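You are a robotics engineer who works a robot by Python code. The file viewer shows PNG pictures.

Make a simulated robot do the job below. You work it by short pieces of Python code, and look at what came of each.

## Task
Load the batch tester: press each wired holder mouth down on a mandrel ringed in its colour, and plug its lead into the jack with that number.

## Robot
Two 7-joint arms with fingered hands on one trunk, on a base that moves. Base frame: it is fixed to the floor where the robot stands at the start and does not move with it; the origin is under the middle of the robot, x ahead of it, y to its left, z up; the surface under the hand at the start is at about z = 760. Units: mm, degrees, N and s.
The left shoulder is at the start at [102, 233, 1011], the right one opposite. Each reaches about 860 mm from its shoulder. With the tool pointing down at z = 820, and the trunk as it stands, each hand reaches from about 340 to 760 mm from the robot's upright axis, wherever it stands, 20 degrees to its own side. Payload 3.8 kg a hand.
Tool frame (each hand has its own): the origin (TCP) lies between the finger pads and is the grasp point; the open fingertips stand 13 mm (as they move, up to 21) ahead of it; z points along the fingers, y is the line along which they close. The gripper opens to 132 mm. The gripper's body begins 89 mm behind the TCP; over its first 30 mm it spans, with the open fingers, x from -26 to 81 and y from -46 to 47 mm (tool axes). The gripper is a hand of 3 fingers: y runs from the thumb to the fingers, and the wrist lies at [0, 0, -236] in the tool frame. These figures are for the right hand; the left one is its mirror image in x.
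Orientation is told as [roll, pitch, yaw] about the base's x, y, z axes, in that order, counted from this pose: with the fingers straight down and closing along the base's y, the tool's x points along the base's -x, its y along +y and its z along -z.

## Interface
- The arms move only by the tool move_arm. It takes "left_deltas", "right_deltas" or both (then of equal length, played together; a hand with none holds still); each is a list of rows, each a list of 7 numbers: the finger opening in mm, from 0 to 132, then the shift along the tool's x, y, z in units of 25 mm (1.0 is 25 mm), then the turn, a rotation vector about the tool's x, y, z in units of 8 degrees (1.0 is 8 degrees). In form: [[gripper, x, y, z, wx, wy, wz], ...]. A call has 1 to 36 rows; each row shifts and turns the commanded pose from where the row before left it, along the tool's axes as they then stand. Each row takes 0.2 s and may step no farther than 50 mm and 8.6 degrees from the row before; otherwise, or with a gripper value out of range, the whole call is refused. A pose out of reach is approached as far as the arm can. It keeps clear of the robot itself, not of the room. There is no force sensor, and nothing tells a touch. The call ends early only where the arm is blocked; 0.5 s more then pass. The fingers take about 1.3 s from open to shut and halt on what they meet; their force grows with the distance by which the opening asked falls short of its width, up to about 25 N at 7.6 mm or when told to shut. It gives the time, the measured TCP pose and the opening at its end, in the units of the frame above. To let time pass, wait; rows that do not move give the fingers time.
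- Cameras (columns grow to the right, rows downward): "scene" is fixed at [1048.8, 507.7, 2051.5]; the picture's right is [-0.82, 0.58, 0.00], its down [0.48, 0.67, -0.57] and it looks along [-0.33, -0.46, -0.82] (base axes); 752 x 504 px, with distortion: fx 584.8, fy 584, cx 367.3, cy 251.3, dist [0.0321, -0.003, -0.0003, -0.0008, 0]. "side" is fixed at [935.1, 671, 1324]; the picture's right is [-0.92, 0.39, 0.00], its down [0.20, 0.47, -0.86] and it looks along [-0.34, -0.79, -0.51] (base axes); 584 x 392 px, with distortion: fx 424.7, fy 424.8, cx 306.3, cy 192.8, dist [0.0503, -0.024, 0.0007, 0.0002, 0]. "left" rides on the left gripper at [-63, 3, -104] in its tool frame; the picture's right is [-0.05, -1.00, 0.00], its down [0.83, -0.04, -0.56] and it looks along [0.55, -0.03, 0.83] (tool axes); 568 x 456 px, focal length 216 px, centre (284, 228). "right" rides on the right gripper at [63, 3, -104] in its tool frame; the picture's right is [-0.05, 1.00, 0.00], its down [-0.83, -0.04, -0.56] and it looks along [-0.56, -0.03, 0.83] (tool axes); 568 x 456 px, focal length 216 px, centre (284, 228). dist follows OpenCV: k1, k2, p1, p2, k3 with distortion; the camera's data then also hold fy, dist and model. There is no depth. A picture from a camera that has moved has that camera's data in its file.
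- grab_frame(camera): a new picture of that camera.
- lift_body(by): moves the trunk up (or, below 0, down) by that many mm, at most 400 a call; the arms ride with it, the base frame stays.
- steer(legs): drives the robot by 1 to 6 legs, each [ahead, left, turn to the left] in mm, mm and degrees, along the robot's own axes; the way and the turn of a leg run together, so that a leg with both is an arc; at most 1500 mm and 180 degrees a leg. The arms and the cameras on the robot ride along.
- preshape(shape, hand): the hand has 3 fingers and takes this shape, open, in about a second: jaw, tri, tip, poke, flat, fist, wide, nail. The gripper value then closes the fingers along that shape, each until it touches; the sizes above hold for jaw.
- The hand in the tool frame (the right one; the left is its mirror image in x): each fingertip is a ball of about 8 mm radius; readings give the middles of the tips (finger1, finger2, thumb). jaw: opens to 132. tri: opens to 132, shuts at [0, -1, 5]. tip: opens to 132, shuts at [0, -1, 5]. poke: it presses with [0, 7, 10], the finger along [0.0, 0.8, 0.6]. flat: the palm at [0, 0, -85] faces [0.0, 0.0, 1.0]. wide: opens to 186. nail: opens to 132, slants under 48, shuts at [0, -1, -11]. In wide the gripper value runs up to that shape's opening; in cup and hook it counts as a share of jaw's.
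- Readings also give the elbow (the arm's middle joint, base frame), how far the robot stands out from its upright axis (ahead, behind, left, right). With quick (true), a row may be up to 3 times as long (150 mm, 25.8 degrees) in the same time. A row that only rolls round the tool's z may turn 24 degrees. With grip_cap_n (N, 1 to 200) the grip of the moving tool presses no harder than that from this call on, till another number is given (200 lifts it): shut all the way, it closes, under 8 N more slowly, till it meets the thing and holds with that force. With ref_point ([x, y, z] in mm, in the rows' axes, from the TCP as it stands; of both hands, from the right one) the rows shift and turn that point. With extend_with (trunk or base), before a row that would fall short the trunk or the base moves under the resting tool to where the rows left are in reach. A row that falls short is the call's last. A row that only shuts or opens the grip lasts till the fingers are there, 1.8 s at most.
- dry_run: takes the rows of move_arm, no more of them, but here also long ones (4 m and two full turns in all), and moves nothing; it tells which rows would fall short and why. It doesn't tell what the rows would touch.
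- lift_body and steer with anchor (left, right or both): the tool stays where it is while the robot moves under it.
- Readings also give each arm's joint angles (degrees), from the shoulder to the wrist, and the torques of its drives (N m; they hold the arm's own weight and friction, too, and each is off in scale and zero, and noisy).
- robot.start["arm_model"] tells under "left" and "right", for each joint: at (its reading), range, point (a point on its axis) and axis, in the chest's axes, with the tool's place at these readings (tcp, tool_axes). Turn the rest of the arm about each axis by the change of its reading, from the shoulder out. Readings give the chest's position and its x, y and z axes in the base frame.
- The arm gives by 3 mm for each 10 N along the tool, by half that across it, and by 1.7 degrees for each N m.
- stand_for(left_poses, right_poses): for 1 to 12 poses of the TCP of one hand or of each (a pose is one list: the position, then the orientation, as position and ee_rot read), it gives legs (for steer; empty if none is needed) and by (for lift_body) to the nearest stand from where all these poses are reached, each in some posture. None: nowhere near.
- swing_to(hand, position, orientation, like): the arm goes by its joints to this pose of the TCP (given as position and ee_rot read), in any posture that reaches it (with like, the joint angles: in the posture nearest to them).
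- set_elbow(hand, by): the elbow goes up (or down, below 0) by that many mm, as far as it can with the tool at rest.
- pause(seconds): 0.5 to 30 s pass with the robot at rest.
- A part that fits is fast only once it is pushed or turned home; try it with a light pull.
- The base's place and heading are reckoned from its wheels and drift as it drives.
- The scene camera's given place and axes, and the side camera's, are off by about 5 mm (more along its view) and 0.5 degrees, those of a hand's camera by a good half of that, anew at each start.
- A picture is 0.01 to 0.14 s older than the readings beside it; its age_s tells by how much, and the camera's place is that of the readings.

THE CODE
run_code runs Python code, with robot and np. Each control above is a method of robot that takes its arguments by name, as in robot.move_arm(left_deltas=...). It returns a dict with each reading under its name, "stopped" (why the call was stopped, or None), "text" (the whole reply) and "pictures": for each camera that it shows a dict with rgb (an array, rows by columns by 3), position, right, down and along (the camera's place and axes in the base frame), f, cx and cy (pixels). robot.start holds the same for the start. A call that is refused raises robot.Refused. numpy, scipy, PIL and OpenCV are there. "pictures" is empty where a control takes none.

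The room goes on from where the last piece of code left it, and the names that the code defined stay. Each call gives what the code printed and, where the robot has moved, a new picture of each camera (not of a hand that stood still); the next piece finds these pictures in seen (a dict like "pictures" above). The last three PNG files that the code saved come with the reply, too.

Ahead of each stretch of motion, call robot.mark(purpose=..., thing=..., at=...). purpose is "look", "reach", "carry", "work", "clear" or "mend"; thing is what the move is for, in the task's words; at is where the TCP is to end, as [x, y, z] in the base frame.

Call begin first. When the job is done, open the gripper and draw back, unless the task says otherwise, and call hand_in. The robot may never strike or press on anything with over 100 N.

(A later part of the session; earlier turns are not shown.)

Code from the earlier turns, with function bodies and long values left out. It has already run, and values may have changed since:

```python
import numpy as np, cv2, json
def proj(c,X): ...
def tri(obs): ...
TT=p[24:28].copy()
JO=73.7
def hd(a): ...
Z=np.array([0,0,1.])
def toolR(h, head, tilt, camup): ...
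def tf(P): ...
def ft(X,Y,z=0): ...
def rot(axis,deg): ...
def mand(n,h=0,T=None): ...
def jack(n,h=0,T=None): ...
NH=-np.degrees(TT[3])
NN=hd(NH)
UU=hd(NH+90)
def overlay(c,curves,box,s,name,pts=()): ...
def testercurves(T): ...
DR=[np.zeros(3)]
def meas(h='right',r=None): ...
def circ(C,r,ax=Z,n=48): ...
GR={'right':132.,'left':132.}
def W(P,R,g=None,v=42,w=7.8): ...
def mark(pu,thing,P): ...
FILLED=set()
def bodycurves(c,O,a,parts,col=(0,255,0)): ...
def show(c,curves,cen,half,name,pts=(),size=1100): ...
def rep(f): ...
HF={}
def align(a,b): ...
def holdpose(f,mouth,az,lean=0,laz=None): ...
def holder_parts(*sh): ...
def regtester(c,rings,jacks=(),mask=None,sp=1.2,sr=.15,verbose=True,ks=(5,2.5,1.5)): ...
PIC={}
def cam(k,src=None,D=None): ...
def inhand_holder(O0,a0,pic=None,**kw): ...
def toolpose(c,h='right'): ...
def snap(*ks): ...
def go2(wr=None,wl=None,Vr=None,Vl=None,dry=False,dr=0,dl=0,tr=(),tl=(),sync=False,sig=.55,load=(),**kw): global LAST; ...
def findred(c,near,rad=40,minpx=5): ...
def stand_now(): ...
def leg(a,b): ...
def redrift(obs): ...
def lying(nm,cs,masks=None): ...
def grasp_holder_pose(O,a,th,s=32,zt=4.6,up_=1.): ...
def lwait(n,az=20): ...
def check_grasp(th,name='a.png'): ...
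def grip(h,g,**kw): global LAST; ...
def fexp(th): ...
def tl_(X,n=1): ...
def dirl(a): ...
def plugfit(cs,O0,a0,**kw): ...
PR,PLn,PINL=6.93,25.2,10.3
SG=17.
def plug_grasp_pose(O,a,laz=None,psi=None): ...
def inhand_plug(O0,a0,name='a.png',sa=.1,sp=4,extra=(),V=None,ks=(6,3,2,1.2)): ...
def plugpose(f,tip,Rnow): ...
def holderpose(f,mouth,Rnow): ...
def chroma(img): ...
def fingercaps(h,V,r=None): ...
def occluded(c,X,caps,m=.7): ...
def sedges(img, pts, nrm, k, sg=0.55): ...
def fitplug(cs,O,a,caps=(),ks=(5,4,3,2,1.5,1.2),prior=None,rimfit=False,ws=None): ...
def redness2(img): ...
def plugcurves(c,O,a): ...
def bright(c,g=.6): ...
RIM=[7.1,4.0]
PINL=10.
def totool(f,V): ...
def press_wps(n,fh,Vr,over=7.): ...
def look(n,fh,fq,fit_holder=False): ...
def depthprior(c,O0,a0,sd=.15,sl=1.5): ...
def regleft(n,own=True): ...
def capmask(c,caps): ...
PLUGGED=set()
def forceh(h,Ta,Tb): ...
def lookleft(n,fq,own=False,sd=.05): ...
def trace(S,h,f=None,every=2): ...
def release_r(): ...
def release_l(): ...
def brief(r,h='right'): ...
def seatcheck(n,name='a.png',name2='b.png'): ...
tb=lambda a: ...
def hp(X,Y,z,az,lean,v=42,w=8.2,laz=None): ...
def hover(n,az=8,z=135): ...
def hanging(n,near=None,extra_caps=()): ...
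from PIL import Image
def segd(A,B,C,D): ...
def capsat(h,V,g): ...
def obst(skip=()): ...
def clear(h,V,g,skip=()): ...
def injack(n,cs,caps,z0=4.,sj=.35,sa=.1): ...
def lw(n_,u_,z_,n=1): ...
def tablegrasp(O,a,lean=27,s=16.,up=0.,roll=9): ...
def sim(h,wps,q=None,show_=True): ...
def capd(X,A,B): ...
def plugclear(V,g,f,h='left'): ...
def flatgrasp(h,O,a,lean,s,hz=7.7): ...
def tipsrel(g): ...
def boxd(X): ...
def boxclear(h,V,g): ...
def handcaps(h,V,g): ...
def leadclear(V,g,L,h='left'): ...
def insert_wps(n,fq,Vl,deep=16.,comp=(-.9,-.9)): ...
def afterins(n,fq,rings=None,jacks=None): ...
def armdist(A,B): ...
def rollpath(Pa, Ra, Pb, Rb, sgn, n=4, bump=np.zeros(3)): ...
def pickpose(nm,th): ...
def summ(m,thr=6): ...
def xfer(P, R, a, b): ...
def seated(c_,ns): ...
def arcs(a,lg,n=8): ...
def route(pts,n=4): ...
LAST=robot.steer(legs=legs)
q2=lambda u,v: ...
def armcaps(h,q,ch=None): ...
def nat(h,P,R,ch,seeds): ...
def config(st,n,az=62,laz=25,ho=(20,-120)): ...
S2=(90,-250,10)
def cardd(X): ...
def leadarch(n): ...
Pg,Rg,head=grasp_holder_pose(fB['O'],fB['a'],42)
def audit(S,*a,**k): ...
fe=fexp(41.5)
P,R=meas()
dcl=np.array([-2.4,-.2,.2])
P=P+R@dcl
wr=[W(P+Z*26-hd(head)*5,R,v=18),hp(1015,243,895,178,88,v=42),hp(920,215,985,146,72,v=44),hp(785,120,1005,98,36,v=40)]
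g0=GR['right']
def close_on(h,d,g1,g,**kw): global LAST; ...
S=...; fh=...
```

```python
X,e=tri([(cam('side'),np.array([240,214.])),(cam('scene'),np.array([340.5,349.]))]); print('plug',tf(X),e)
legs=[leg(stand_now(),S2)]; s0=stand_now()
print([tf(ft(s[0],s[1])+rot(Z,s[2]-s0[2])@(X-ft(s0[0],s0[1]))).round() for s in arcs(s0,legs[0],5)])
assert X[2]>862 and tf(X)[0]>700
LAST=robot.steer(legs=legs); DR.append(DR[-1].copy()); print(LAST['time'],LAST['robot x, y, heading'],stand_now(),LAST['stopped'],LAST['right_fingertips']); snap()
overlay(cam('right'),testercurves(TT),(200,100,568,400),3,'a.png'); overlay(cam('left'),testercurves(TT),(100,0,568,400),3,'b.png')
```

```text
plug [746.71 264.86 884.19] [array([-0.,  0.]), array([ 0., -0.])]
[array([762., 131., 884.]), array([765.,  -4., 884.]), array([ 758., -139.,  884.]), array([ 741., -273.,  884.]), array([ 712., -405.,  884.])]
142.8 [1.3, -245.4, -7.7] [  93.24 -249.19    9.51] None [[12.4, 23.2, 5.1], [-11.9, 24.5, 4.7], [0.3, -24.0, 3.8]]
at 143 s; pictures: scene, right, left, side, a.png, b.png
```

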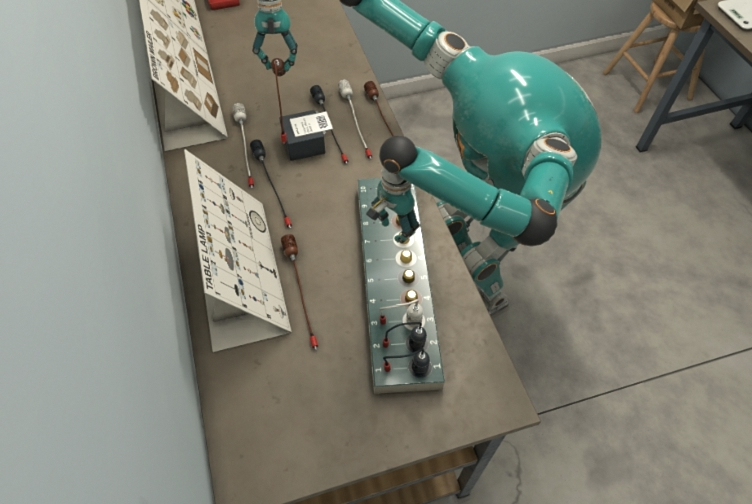

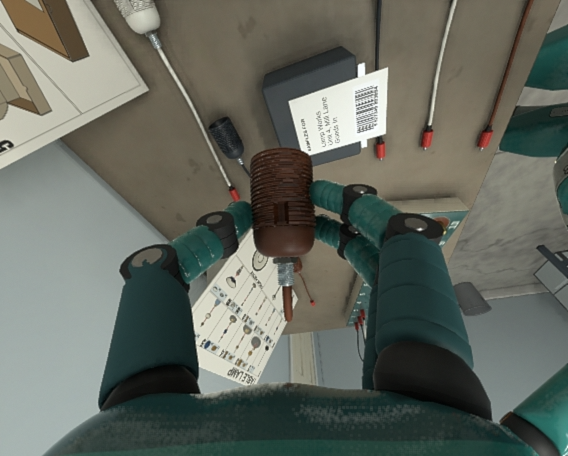

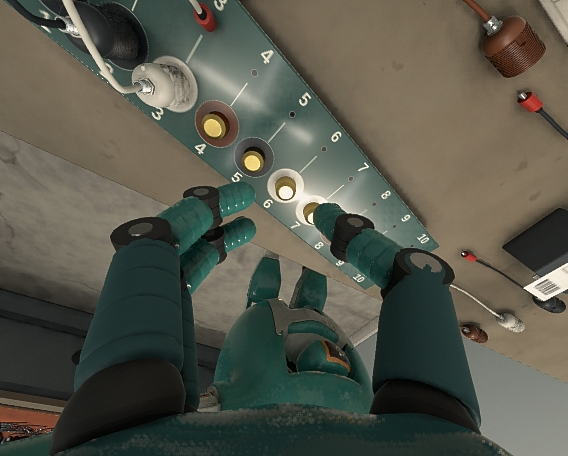

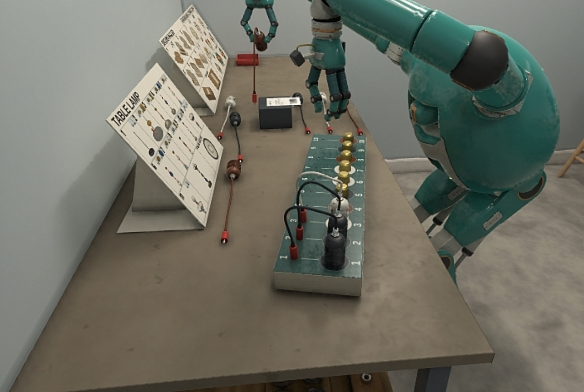

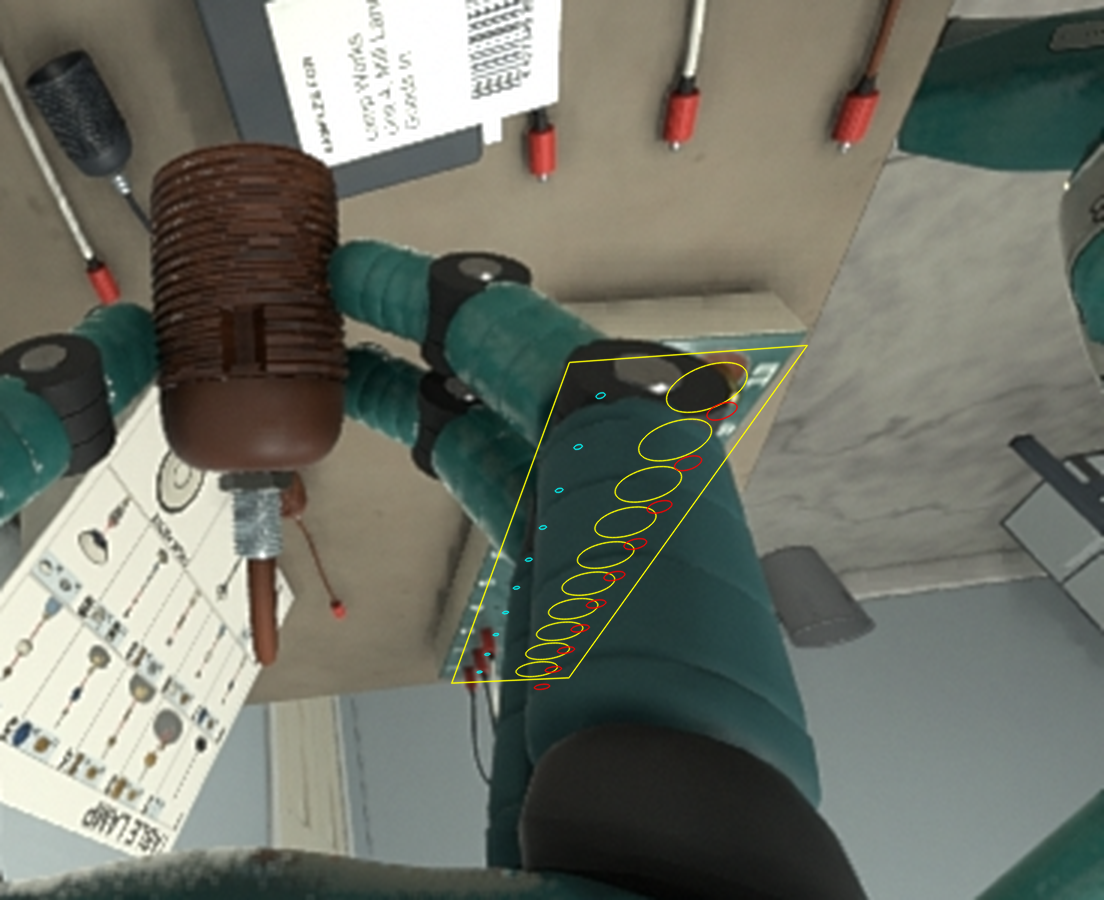

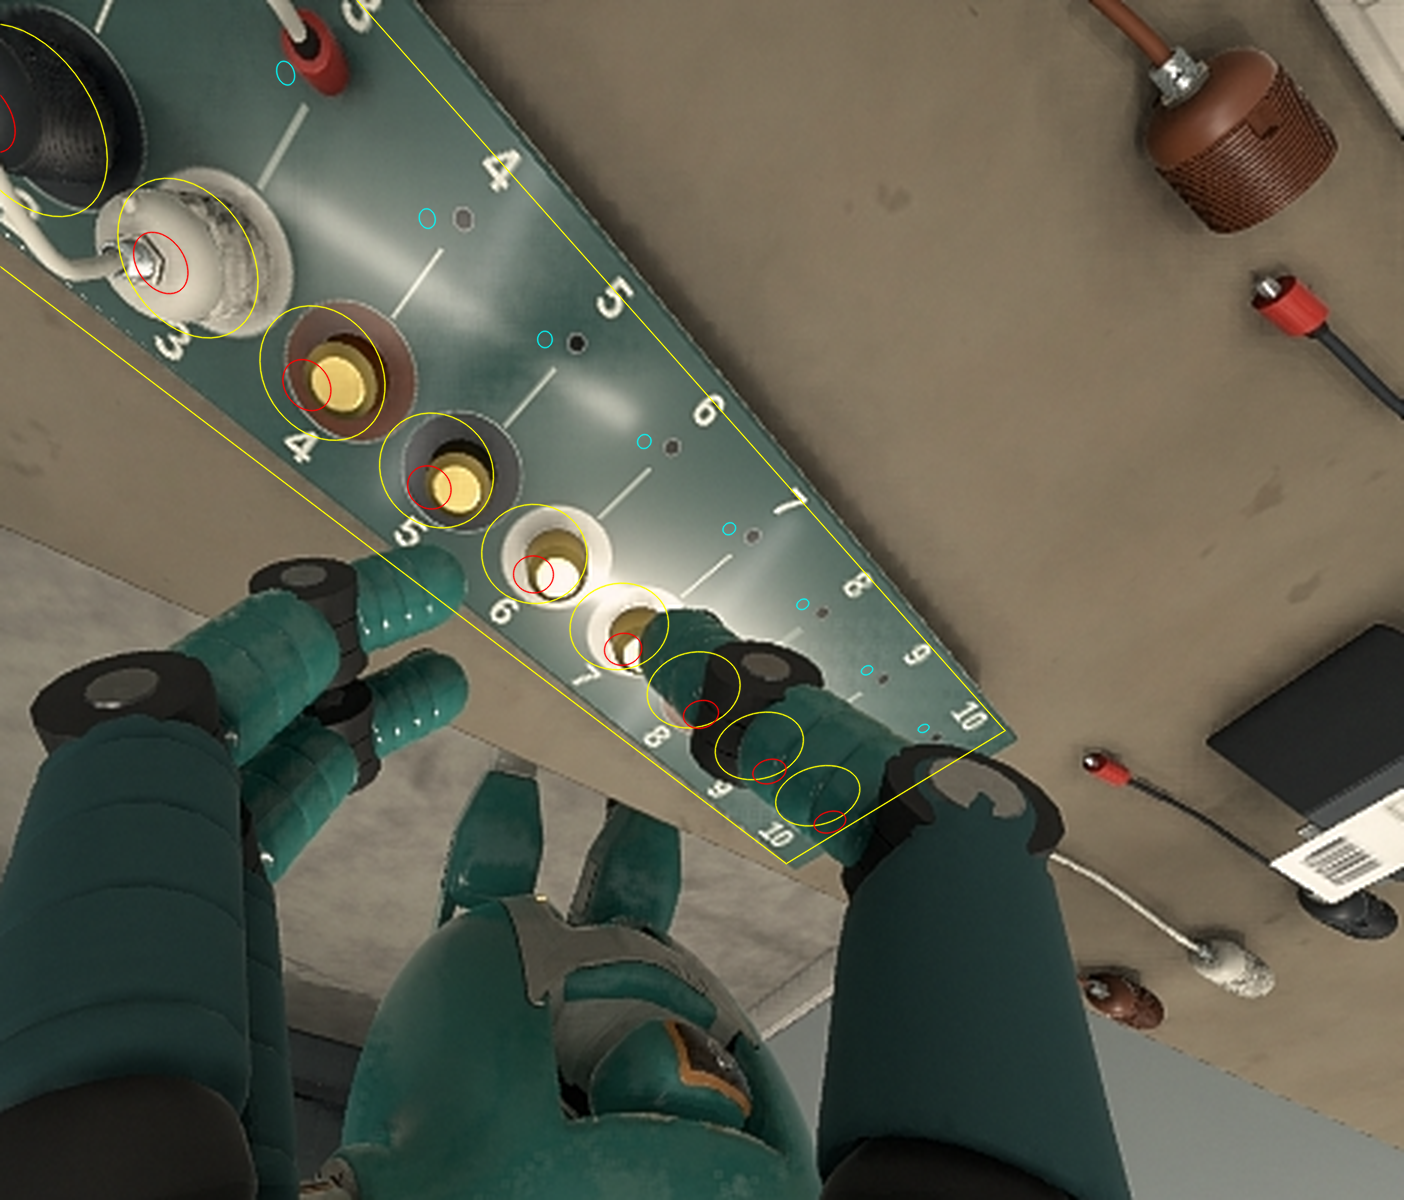

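```python
q3=lambda u,v:(np.array([u,v])+.5)/3-.5+[100,0]
redrift([('left',jack(4),q3(463,218)),('left',jack(5),q3(576,343)),('left',jack(6),q3(672,447)),('left',jack(7),q3(753,536)),('left',jack(8),q3(822,612)),('left',jack(9),q3(883,679)),('left',jack(10),q3(936,737))]); print(stand_now())
cl=regleft(4); Vl=toolpose(cl,'left'); cr=cam('right')
HF['K3']=lying('K3',[cr,cam('side'),cam('scene')]); show(bright(cr,.8),bodycurves(cr,HF['K3']['O'],HF['K3']['a'],holder_parts()),HF['K3']['O'],40,'a.png',size=480)
fe=dict(O=fh['O'],a=fh['a'])
AZH=58; LZ=42
def hov(n,ho=(22,-115),az=None,z=138): return W(*holdpose(fe,mand(n,z)+NN*ho[0]+UU*ho[1],NH+(AZH if az is None else az)),v=26,w=6.5)
def lwait2(n): return W(mand(n,88)+NN*128+UU*(-2),toolR('left',NH+180+LZ,16,False),32,v=26,w=6)
wr=[hp(640,-270,995,62,18,v=44),hov(4)]; wl=[W(ft(640,100,1000),toolR('left',NH+180+LZ,6,False),32,v=28),lwait2(4)]
S=go2(wr,wl,dry=True); qs=audit(S,f=fe)
```

```text
drift [ 10.46 -19.11   0.82] res 0.63
[  94.54 -247.46   10.72]
reg: shift [-0.22 -0.15 -2.11] rot [ 0.01 -0.04 -0.03] n 102 [4, 5, 6, 7, 4, 4, 4] med 0.06 jack res [ 0.    0.04 -0.12 -0.05 -0.02 -0.07 -0.01 -0.06  0.    0.04  0.    0.04  0.    0.04]
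O [ 610.98 -736.74  778.77] a [ 0.24  0.97 -0.  ] sh [] n 148 med 0.31 inl 0.82 sd [0.33 0.22 0.44 0.28 0.58]
  moved [ 2.26  5.14 -0.43] head -103.7
20 rows ['every row is in reach']
0 arms 352  | r [ 695 -534 1005] q[139  89 -76  75 -67 107  49] card 317 lead 684 e 0 | l [ 574   71 1006] q[141  72 -78  87 -68 108 -24] card 326 lead 104 e 0
2 arms 352  | r [ 677 -451 1002] q[139  89 -74  87 -63  97  66] card 285 lead 607 e 0 | l [ 619   91 1001] q[141  65 -82  69 -69 110 -34] card 283 lead 80 e 0
4 arms 352  | r [ 658 -361  998] q[139  85 -73  98 -63  86  83] card 268 lead 520 e 0 | l [646 105 972] q[139  59 -85  54 -68 110 -43] card 242 lead 54 e 0
6 arms 322  | r [ 640 -275  994] q[140  79 -73 105 -69  76 100] card 277 lead 438 e 0 | l [657 114 924] q[134  55 -88  46 -67 109 -49] card 202 lead 28 e 0
8 arms 286  | r [ 623 -220  987] q[141  74 -73 110 -75  71 114] card 290 lead 385 e 0 | l [663 119 898] q[132  52 -90  39 -65 109 -54] card 180 lead 22 e 0
10 arms 244  | r [ 605 -170  979] q[142  68 -74 114 -83  68 127] card 302 lead 336 e 0 | l [663 119 898] q[132  52 -92  39 -64 109 -54] card 180 lead 22 e 0
12 arms 198  | r [ 588 -120  971] q[143  60 -75 115 -91  67 140] card 315 lead 289 e 0 | l [663 119 898] q[132  52 -93  39 -63 109 -54] card 180 lead 22 e 0
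14 arms 153  | r [570 -70 964] q[ 144   52  -76  114 -100   68  152] card 327 lead 243 e 0 | l [663 119 898] q[133  52 -94  39 -62 108 -54] card 180 lead 22 e 0
16 arms 109  | r [553 -20 956] q[ 145   42  -77  112 -108   71  163] card 340 lead 199 e 0 | l [663 119 898] q[133  52 -95  39 -62 108 -54] card 180 lead 22 e 0
18 arms 72  | r [537  25 949] q[ 144   33  -76  107 -115   75  170] card 352 lead 161 e 0 | l [663 119 898] q[134  52 -96  39 -61 108 -55] card 180 lead 22 e 0
19 arms 67  | r [535  33 948] q[ 143   31  -75  106 -116   76  170] card 353 lead 156 e 0 | l [663 119 898] q[134  52 -96  39 -61 108 -55] card 180 lead 22 e 0
{'right card': 269, 'right leads': 156, 'right -err': 0, 'left card': 180, 'left leads': 23, 'left -err': 0, 'arms': 68}
at 143 s; pictures: scene, side, a.png
```

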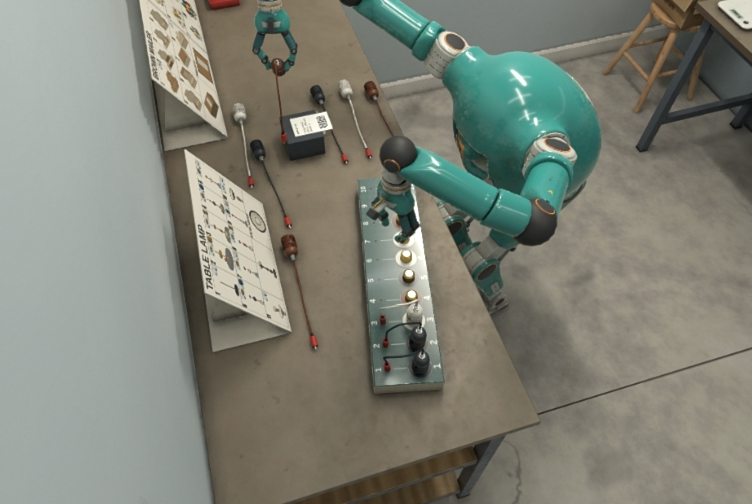

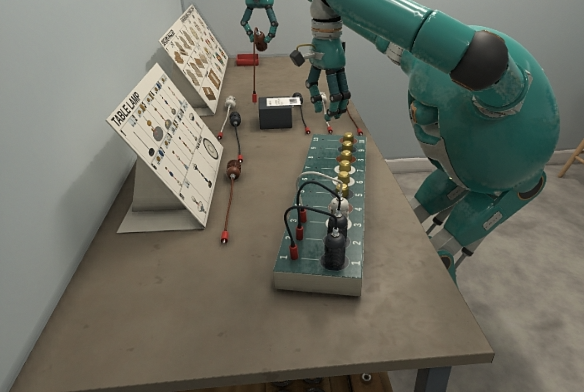

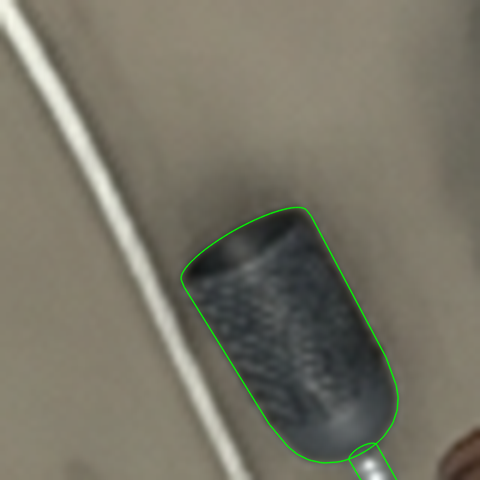

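```python
AZH=70; LZ=45
def hov(n,ho=(40,-125),az=None,z=140): return W(*holdpose(fe,mand(n,z)+NN*ho[0]+UU*ho[1],NH+(AZH if az is None else az)),v=30,w=6.5)
def lwait2(n): return W(mand(n,85)+NN*120+UU*(0),toolR('left',NH+180+LZ,15,False),32,v=26,w=6)
wr=[hp(630,-230,990,64,14,v=44),hov(4)]; wl=[W(ft(635,105,995),toolR('left',NH+180+LZ,6,False),32,v=28),lwait2(4)]
S=go2(wr,wl,dry=True); qs=audit(S,f=fe,every=6)
def regright(n,rings=None):
    nb=[k for k in (n-1,n,n+1,n+2,n+3) if 1<=k<=10]; cr=cam('right'); caps=fingercaps('right',toolpose(cr))
    return regtester(cr,rings or nb,[k for k in nb if k not in PLUGGED and not occluded(cr,jack(k)[None],caps+fingercaps('left',meas('left')),1.5)[0]],mask=capmask(cr,caps+fingercaps('left',meas('left'))))
def hanging(n,near=None):
    snap(); Vr=meas(); near=Vr[0]+Vr[1]@fe['O']+hd(NH+AZH)*92-Z*92 if near is None else near
    cl=regleft(n); Vl=toolpose(cl,'left'); cr=regright(n); Vr=toolpose(cr)
    cs=[cl,cr,cam('side'),cam('scene')]; bl=[[b_[1] for b_ in findred(c_,near,70*c_['f']/np.linalg.norm(near-c_['position']),4)] for c_ in cs]; best=[]
    for i in range(4):
        for j in range(i+1,4):
            for u in bl[i]:
                for v in bl[j]:
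                    X,_=tri([(cs[i],u),(cs[j],v)])
                    if X[2]<TT[2]+22 or np.linalg.norm(X-near)>70: continue
                    e=[min([np.linalg.norm(proj(c_,X)[0]-w)*np.linalg.norm(X-c_['position'])/c_['f'] for w in b_]+[9]) for c_,b_ in zip(cs,bl)]; best.append((sum(e),X,np.round(e,1)))
    best.sort(key=lambda t:t[0]); X=best[0][1]; print('blob',tl_(X,n),best[0][2])
    Mo,Ma=Vr[0]+Vr[1]@fe['O'],Vr[1]@fe['a']
    caps=fingercaps('left',Vl)+fingercaps('right',Vr)+[(Mo+Ma*12,Mo+Ma*45,19.5)]+[(mand(k,12),mand(k,45),19.5) for k in FILLED]+[(jack(k,4),jack(k,22),7.5) for k in PLUGGED]
    f=fitplug(cs,X-Z*12.6,Z,caps,prior=lambda O,a:list(a[:2]/.15)); rep(f); t=tl_(f['O'],n); d=dirl(f['O']-Mo); print('front',t,'radial',np.hypot(*d[:2]).round(),'az',np.degrees(np.arctan2(d[1],d[0])).round(),'drop',d[2].round(),'axis',np.degrees(dirl(f['a'])[:2]))
    for i,(nm,hh) in enumerate((('a.png',50),('b.png',50),('c.png',30))): show(bright(cs[i],.75),plugcurves(cs[i],f['O'],f['a']),X,hh,nm,pts=f['E'][i],size=600)
    return f,Vl,Vr
if S['ok']:
    mark('carry','brown wired holder to mandrel 4',wr[-1]['P']); S=go2(wr,wl); fp,Vl,Vr=hanging(4)
```

```text
18 rows ['every row is in reach']
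0 arms 352  | r [ 695 -535 1005] q[139  89 -76  75 -67 107  49] card 318 lead 685 e 0 | l [ 573   72 1005] q[141  72 -78  87 -68 108 -23] card 326 lead 103 e 0
6 arms 335  | r [ 641 -283  992] q[138  81 -72 105 -66  75  94] card 275 lead 446 e 0 | l [651 118 921] q[134  59 -88  52 -66 107 -44] card 210 lead 20 e 0
12 arms 186  | r [587 -96 968] q[141  59 -75 114 -92  61 134] card 314 lead 268 e 0 | l [656 123 895] q[132  56 -92  47 -63 106 -48] card 190 lead 14 e 0
17 arms 97  | r [550  19 950] q[ 141   40  -76  109 -111   63  155] card 339 lead 166 e 0 | l [656 123 895] q[133  56 -94  47 -61 105 -49] card 190 lead 14 e 0
{'right card': 269, 'right leads': 167, 'right -err': 0, 'left card': 190, 'left leads': 14, 'left -err': 0, 'arms': 98}
t 146.9 P [ 524.5 -151.5  984. ] grip 31.6 q [ 144   40  -80  110 -110   60  157] stopped None
   elbow(tf) [ 527. -423. 1147.]
   right rows 18 off [-2.8 -0.3 -0.7] [-0.11 -0.19  0.11]
t 146.9 P [661.3 -82.1 895.8] grip 32.5 q [130  56 -85  47 -68 108 -47] stopped None
   elbow(tf) [ 413.  170. 1081.]
   left rows 18 off [-1.  -0.6  1. ] [0.09 0.02 0.06]
reg: shift [-0.44  0.67  0.23] rot [-0.11  0.22  0.06] n 29 [4, 5, 4, 4, 4] med 0.07 jack res [ 0.03  0.06 -0.12 -0.1   0.03  0.06  0.03  0.06  0.03  0.06]
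reg: shift [-0.28  2.22  0.19] rot [ 0.01 -0.06 -0.09] n 56 [4, 5] med 0.085 jack res [ 0.05 -0.07 -0.03 -0.24]
blob [47.39  8.79 76.71] [9.  3.4 9.  3.1]
O [599.96 -46.21 878.14] a [-0.34  0.05  0.94] sh [7.1 4. ] n 47 med 0.49 inl 0.53 sd [1.13 1.04 1.03 4.97 1.56]
front [48.37 -1.34 68.32] radial 125.0 az 84.0 drop -71.0 axis [-18.11  -7.66]
at 149 s; pictures: scene, right, left, side, a.png, b.png, c.png
```

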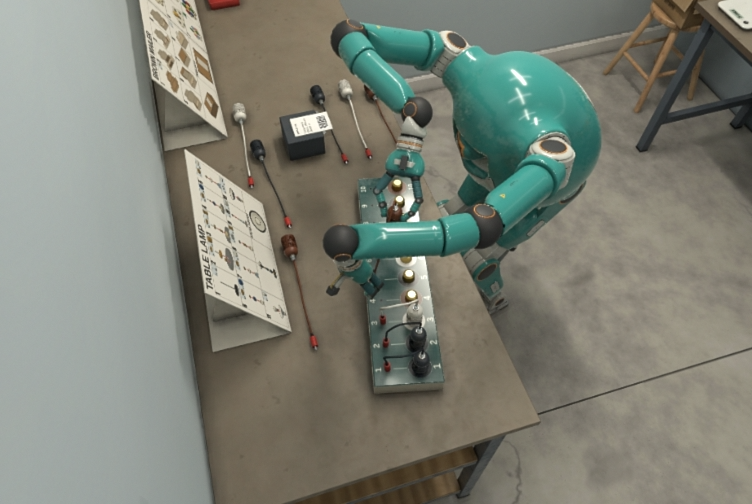

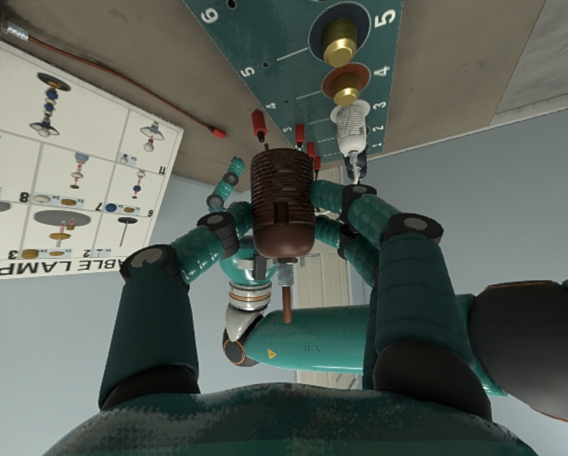

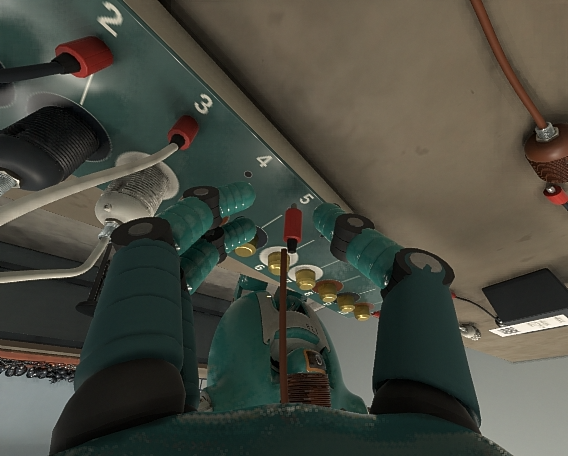

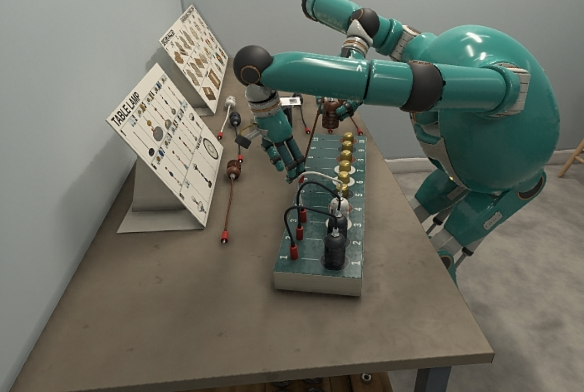

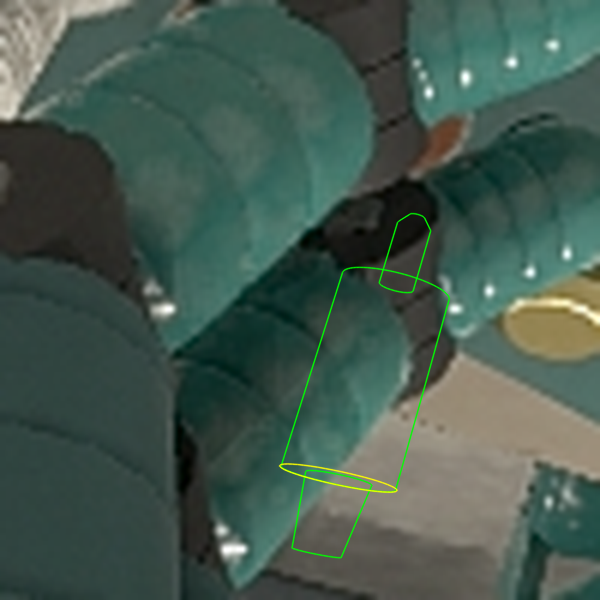

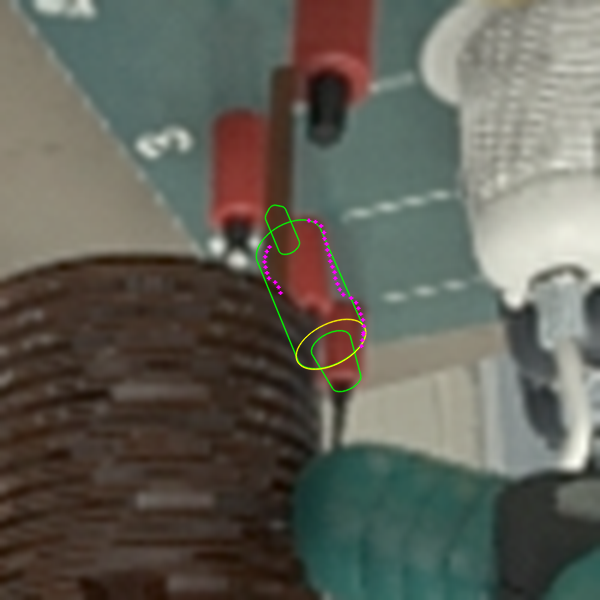

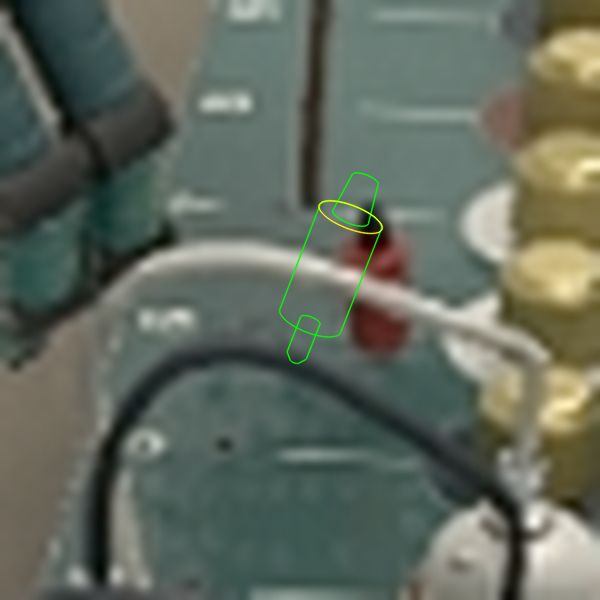

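```python
snap()
for k,nm,b_ in (('left','a.png',(200,150,400,330)),('right','b.png',(190,40,390,220)),('side','c.png',(270,110,370,210))):
    Image.fromarray(PIC[k]['rgb']).crop(b_).resize(((b_[2]-b_[0])*4,(b_[3]-b_[1])*4),Image.LANCZOS).save(nm)
```

```text
at 152 s; pictures: a.png, b.png, c.png
```

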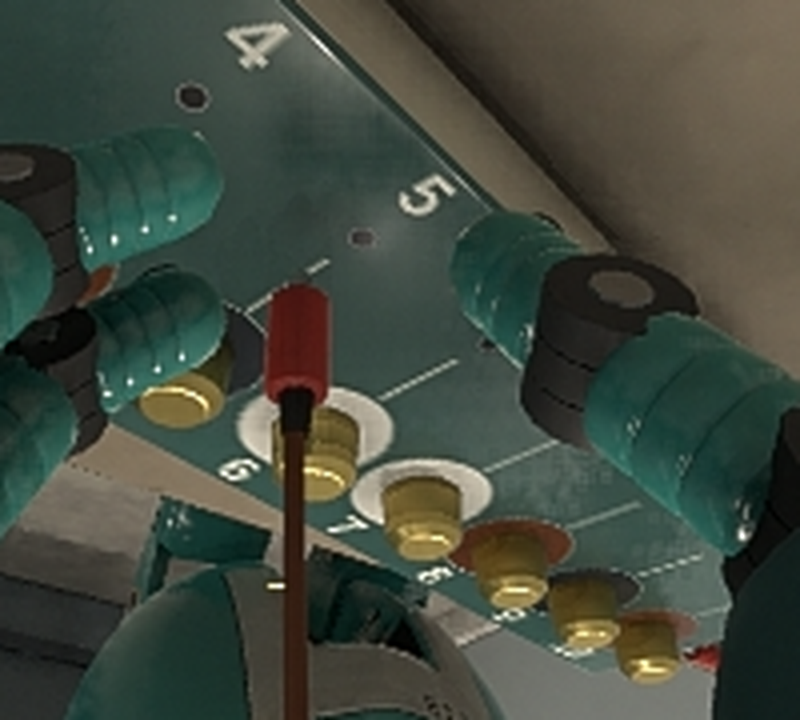

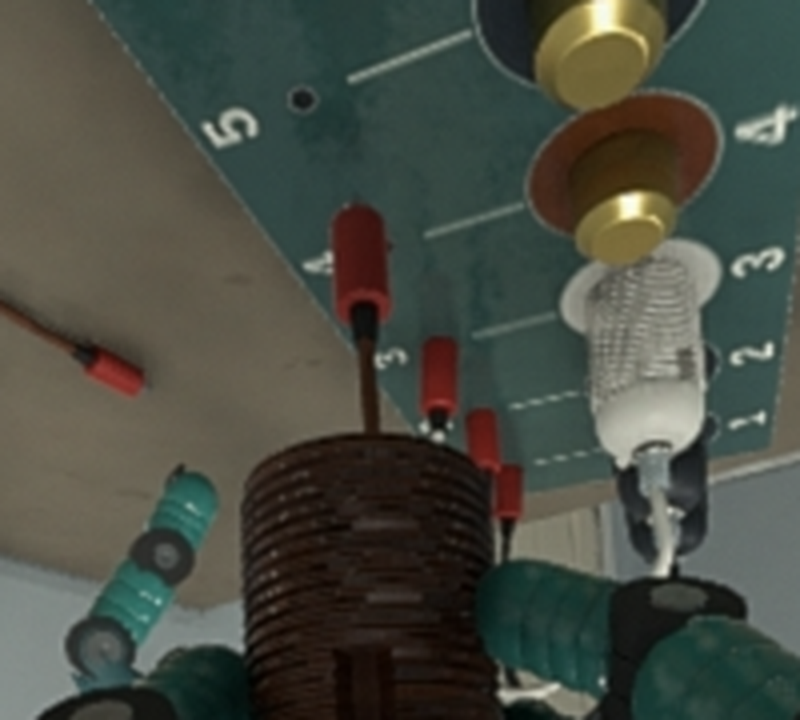

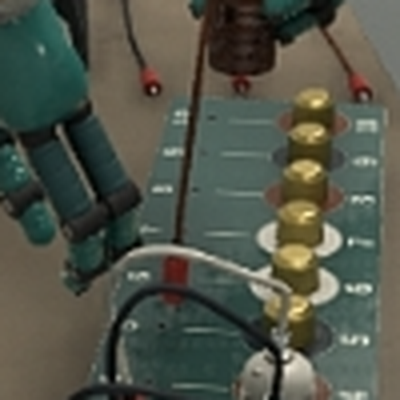

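```python
near=mand(4,42)+NN*66-UU*45
fp,Vl,Vr=hanging(4,near); fp,Vl,Vr=hanging(4,fp['O']+Z*12)
```

```text
reg: shift [-0.5   0.83  0.07] rot [-0.1   0.16  0.13] n 29 [4, 5, 4, 4, 4] med 0.095 jack res [-0.    0.02 -0.14 -0.08 -0.    0.02 -0.    0.02 -0.    0.02]
reg: shift [-0.44  2.26  0.19] rot [ 0.04 -0.07 -0.07] n 59 [5] med 0.08 jack res [ 0.05 -0.1 ]
blob [ 65.09 -46.92  39.75] [0.  0.1 5.4 2.4]
O [592.41 -93.32 838.44] a [-0.09 -0.04  0.99] sh [7.1 4. ] n 180 med 0.32 inl 0.94 sd [0.2  0.14 0.15 0.66 0.52]
front [ 65.82 -45.75  28.62] radial 86.0 az 69.0 drop -111.0 axis [-3.25 -4.85]
reg: shift [-0.49  0.82  0.06] rot [-0.1   0.16  0.12] n 29 [4, 5, 4, 4, 4] med 0.09 jack res [ 0.    0.02 -0.16 -0.07  0.    0.02  0.    0.02  0.    0.02]
reg: shift [-0.43  2.26  0.2 ] rot [ 0.04 -0.07 -0.07] n 59 [5] med 0.08 jack res [ 0.05 -0.1 ]
blob [ 64.97 -46.81  39.5 ] [0.  0.  5.5 2.2]
O [592.38 -93.28 838.43] a [-0.09 -0.05  0.99] sh [7.1 4. ] n 180 med 0.32 inl 0.92 sd [0.2  0.14 0.15 0.66 0.52]
front [ 65.78 -45.73  28.61] radial 86.0 az 69.0 drop -111.0 axis [-3.14 -4.89]
at 152 s; pictures: a.png, b.png, c.png
```

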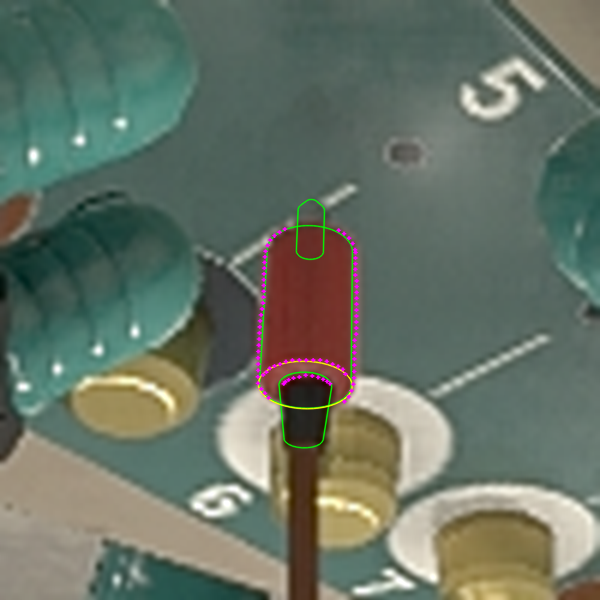

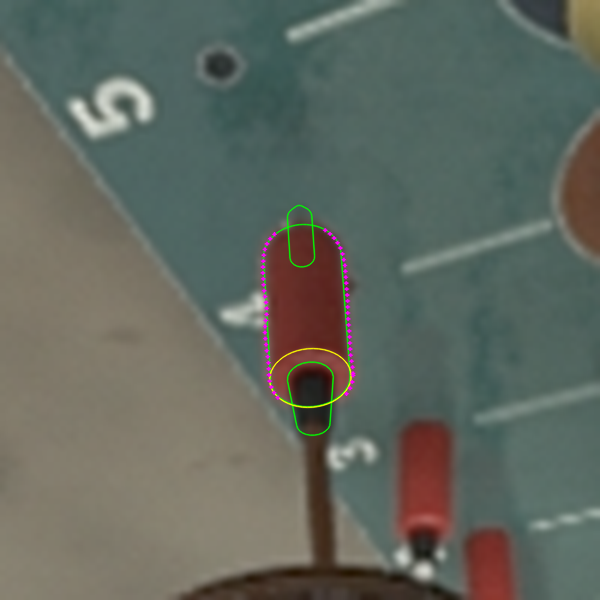

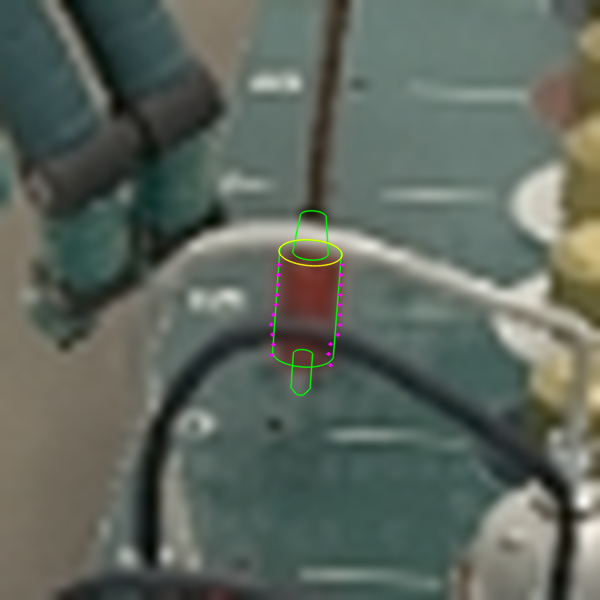

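```python
PSI=29; SG2=17.8
def plug_grasp(O,a,laz=None,psi=None):
    R=toolR('left',NH+180+(LZ if laz is None else laz),PSI if psi is None else psi,False); R=align(Z,a)@R
    return O+a*SG2-R@np.array([-.3,1.0,4.5]),R
def reach_plug(n,fp,Vl,thing,laz=None):
    global cl,fq1
    laz=LZ if laz is None else laz; Pg,Rg=plug_grasp(fp['O'],fp['a'],laz)
    wl=[W(Pg+hd(NH+laz)*20+Z*9,Rg,31,v=22,w=5),W(Pg,Rg,30,v=11)]
    S=go2(wl=wl,Vl=Vl,dry=True); audit(S,every=4); print(clear('left',(Pg,Rg),30))
    if not S['ok']: return
    mark('reach',thing,Pg); go2(wl=wl,Vl=Vl)
    snap(); cl=regleft(n); V=toolpose(cl,'left'); cr=regright(n); caps=fingercaps('left',V)+fingercaps('right',toolpose(cr))
    f=fitplug([cl,cr],fp['O'],fp['a'],caps,prior=lambda O,a:list((O-fp['O'])/2.5)); rep(f); fq1=totool(f,V); print('G',fq1['O']+SG2*fq1['a'],fq1['a']); tipsrel(fq1)
    for i,(c_,nm) in enumerate(((cl,'a.png'),(cr,'b.png'))): show(bright(c_),plugcurves(c_,f['O'],f['a']),f['O']+Z*10,50,nm,pts=f['E'][i],size=600)
reach_plug(4,fp,Vl,'plug of the brown holder')
```

```text
7 rows ['every row is in reach']
0 arms 99  | l [651 120 893] q[129  57 -86  49 -67 108 -46] card 191 lead 12 e 0
4 arms 81  | l [601  94 864] q[127  63 -88  64 -59 106 -38] card 203 lead 29 e 0
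6 arms 74  | l [593  89 860] q[127  64 -89  68 -58 104 -36] card 208 lead 33 e 0
{'left card': 192, 'left leads': 10, 'left -err': 0, 'arms': 75}
([(np.float64(38.1), 'M5', 0), (np.float64(45.4), 'M4', 4)], 'panel', np.float64(33.1))
t 153.7 P [591.7 -94.4 860. ] grip 30.9 q [124  64 -82  68 -61 106 -35] stopped None
   elbow(tf) [ 384.  212. 1064.]
   left rows 7 off [-0.5  0.3  0.4] [-0.05 -0.06 -0.23]
reg: shift [-1.06  1.7  -0.84] rot [-0.03 -0.03  0.07] n 50 [4, 5, 6, 4, 4, 4] med 0.095 jack res [-0.07 -0.04 -0.01 -0.02 -0.29  0.01 -0.07 -0.04 -0.07 -0.04 -0.07 -0.04]
reg: shift [-0.33  2.37  0.23] rot [ 0.02 -0.06 -0.07] n 55 [5] med 0.07 jack res [ 0.03 -0.08]
O [590.62 -93.21 837.75] a [-0.11 -0.05  0.99] sh [7.1 4. ] n 205 med 0.39 inl 0.92 sd [0.15 0.1  0.15 0.4  0.37]
G [0.39 0.01 4.91] [ 0.5  -0.01 -0.87]
   tip s 10.6 out -10.3 lat 23.6 dist 25.8
   tip s 23.1 out 11.4 lat 23.0 dist 25.7
   tip s 18.8 out -0.8 lat -24.1 dist 24.1
at 154 s; pictures: scene, left, side, a.png, b.png
```

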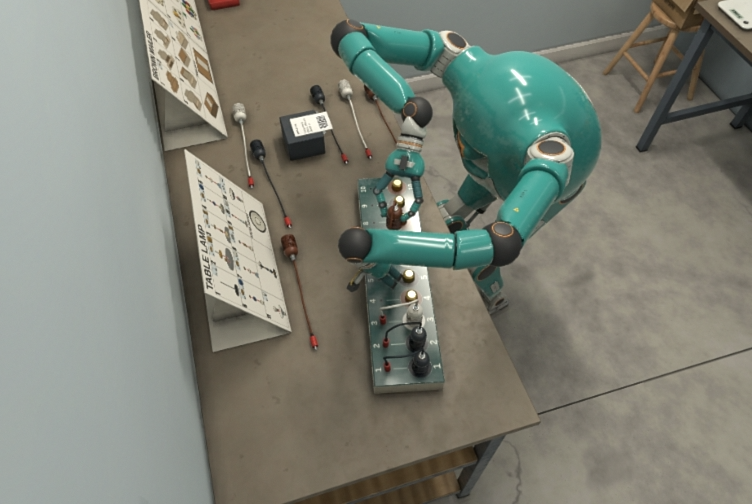

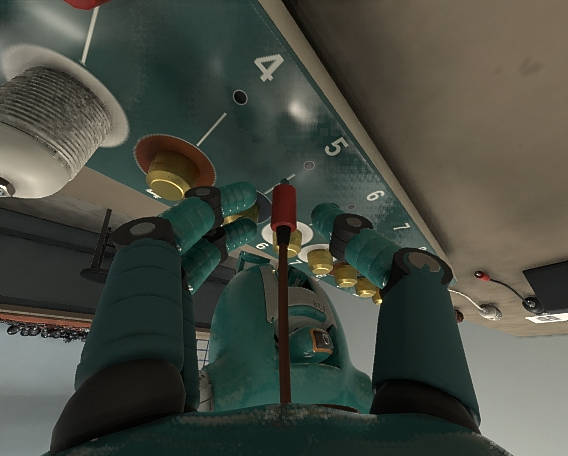

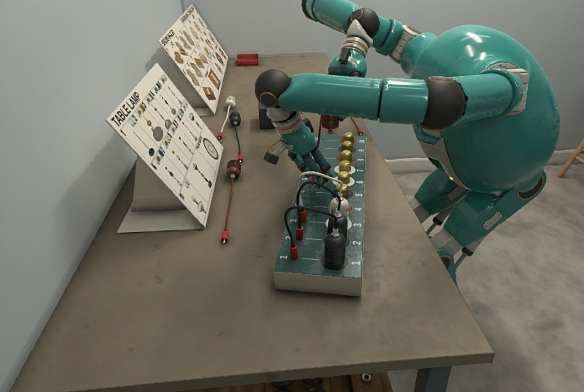

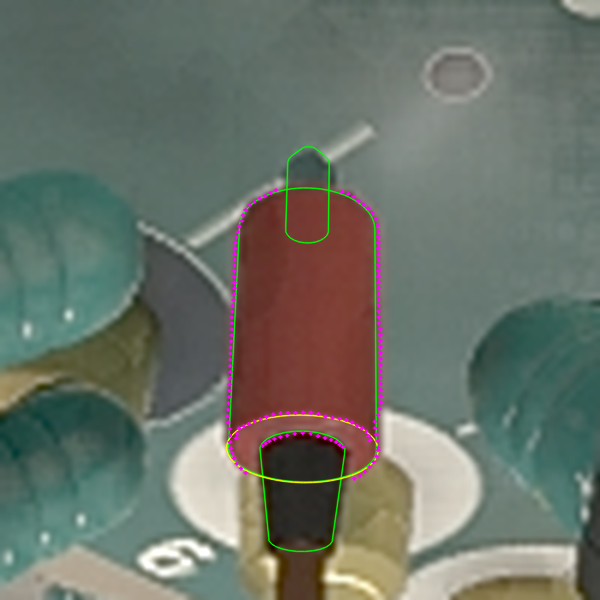

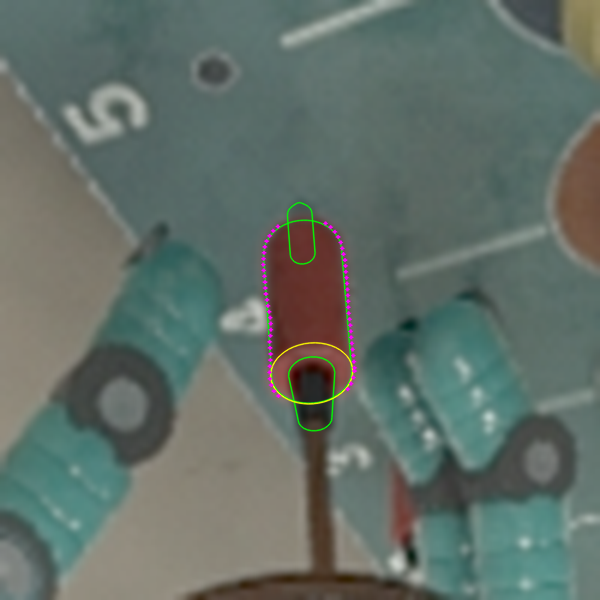

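```python
V=toolpose(cl,'left'); cr=regright(4); caps=fingercaps('left',V)+fingercaps('right',toolpose(cr)); keep=(PR,PLn,list(RIM))
O0,a0=V[0]+V[1]@fq1['O'],V[1]@fq1['a']
for PR in (6.93,7.15,7.35):
    for PLn in (25.2,25.8,26.4):
        f=fitplug([cl,cr],O0,a0,caps,ks=(1.5,1.2)); print(PR,PLn,round(f['med'],3),tl_(f['O'],4),np.degrees(dirl(f['a'])[:2]))
PR,PLn=keep[:2]
close_on('left',[0,0,0],0,0,grip_cap_n=200)
def heldplug(n,prev=None,show_=True):
    global cl,cr,Vl,Vr
    snap(); cl=regleft(n); Vl=toolpose(cl,'left'); cr=regright(n); Vr=toolpose(cr); Mo,Ma=Vr[0]+Vr[1]@fe['O'],Vr[1]@fe['a']
    caps=fingercaps('left',Vl)+fingercaps('right',Vr)+[(Mo+Ma*12,Mo+Ma*45,19.5)]
    if prev is None: a0=np.array([.33,.14,-.93]); a0/=np.linalg.norm(a0); prev=dict(a=a0,O=np.array([1.,3.3,4.8])-SG*a0); sp=2.
    else: sp=1.2
    O0,a0=Vl[0]+Vl[1]@prev['O'],Vl[1]@prev['a']
    f=fitplug([cl,cr],O0,a0,caps,prior=lambda O,a:list((O+SG*a-O0-SG*a0)/sp)+list((a-a0)/.1)); rep(f); g=totool(f,Vl); tipsrel(g)
    print('tip-jack',tl_(f['O']-PINL*f['a'],n)-np.array([JO,0,0]),'axis',np.degrees(dirl(f['a'])[:2]),'tool G',g['O']+SG*g['a'],'a',np.round(g['a'],3),'| mouth',tl_(Mo,n),np.degrees(dirl(Ma)[:2]))
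    if show_:
        for i,(c_,nm) in enumerate(((cl,'a.png'),(cr,'b.png'))): show(bright(c_),plugcurves(c_,f['O'],f['a'])+[(circ(jack(n),3),(0,255,255))],f['O']+Z*5,45,nm,pts=f['E'][i],size=720)
    return g
fq=heldplug(4)
```

```text
reg: shift [-0.33  2.37  0.23] rot [ 0.02 -0.06 -0.07] n 55 [5] med 0.07 jack res [ 0.03 -0.08]
6.93 25.2 0.387 [ 64.22 -46.56  27.92] [-3.73 -5.62]
6.93 25.8 0.343 [ 64.09 -46.73  27.7 ] [-2.74 -4.44]
6.93 26.4 0.302 [ 63.91 -46.95  27.4 ] [-1.88 -3.4 ]
7.15 25.2 0.231 [ 64.16 -46.76  27.96] [-3.53 -5.15]
7.15 25.8 0.237 [ 63.96 -47.    27.62] [-2.65 -4.08]
7.15 26.4 0.237 [ 63.65 -47.36  27.17] [-1.81 -3.07]
7.35 25.2 0.168 [ 64.   -46.93  27.93] [-3.17 -4.97]
7.35 25.8 0.174 [ 63.69 -47.29  27.5 ] [-2.24 -3.88]
7.35 26.4 0.184 [ 63.32 -47.69  27.03] [-1.31 -2.83]
t 155.2 P [591.8 -94.6 860. ] grip 5.8 q [124  64 -82  68 -61 106 -35] stopped None
   elbow(tf) [ 384.  212. 1064.]
   [[-12.6, 10.5, 5.8], [12.1, 12.2, 5.3], [0.3, -10.5, 3.3]]
reg: shift [-1.29  1.56 -0.77] rot [-0.08  0.04  0.03] n 39 [4, 6, 7, 4, 4, 4] med 0.105 jack res [-0.05 -0.02 -0.01 -0.02 -0.13  0.08 -0.05 -0.02 -0.05 -0.02 -0.05 -0.02]
reg: shift [-0.41  2.27  0.16] rot [ 0.04 -0.07 -0.07] n 56 [5] med 0.075 jack res [ 0.05 -0.3 ]
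O [585.44 -93.78 838.86] a [0.1  0.19 0.98] sh [7.1 4. ] n 112 med 0.14 inl 0.96 sd [0.18 0.12 0.13 0.45 0.32]
   tip s 14.1 out -13.1 lat 7.2 dist 14.9
   tip s 21.2 out 10.6 lat 7.7 dist 13.1
   tip s 16.2 out -1.3 lat -14.5 dist 14.6
tip-jack [-13.78 -51.77  19.25] axis [-0.68 11.98] tool G [1.08 3.93 5.26] a [ 0.26  0.17 -0.95] | mouth [  35.68 -126.09  139.74] [-0.14 -0.08]
at 156 s; pictures: scene, left, side, a.png, b.png
```

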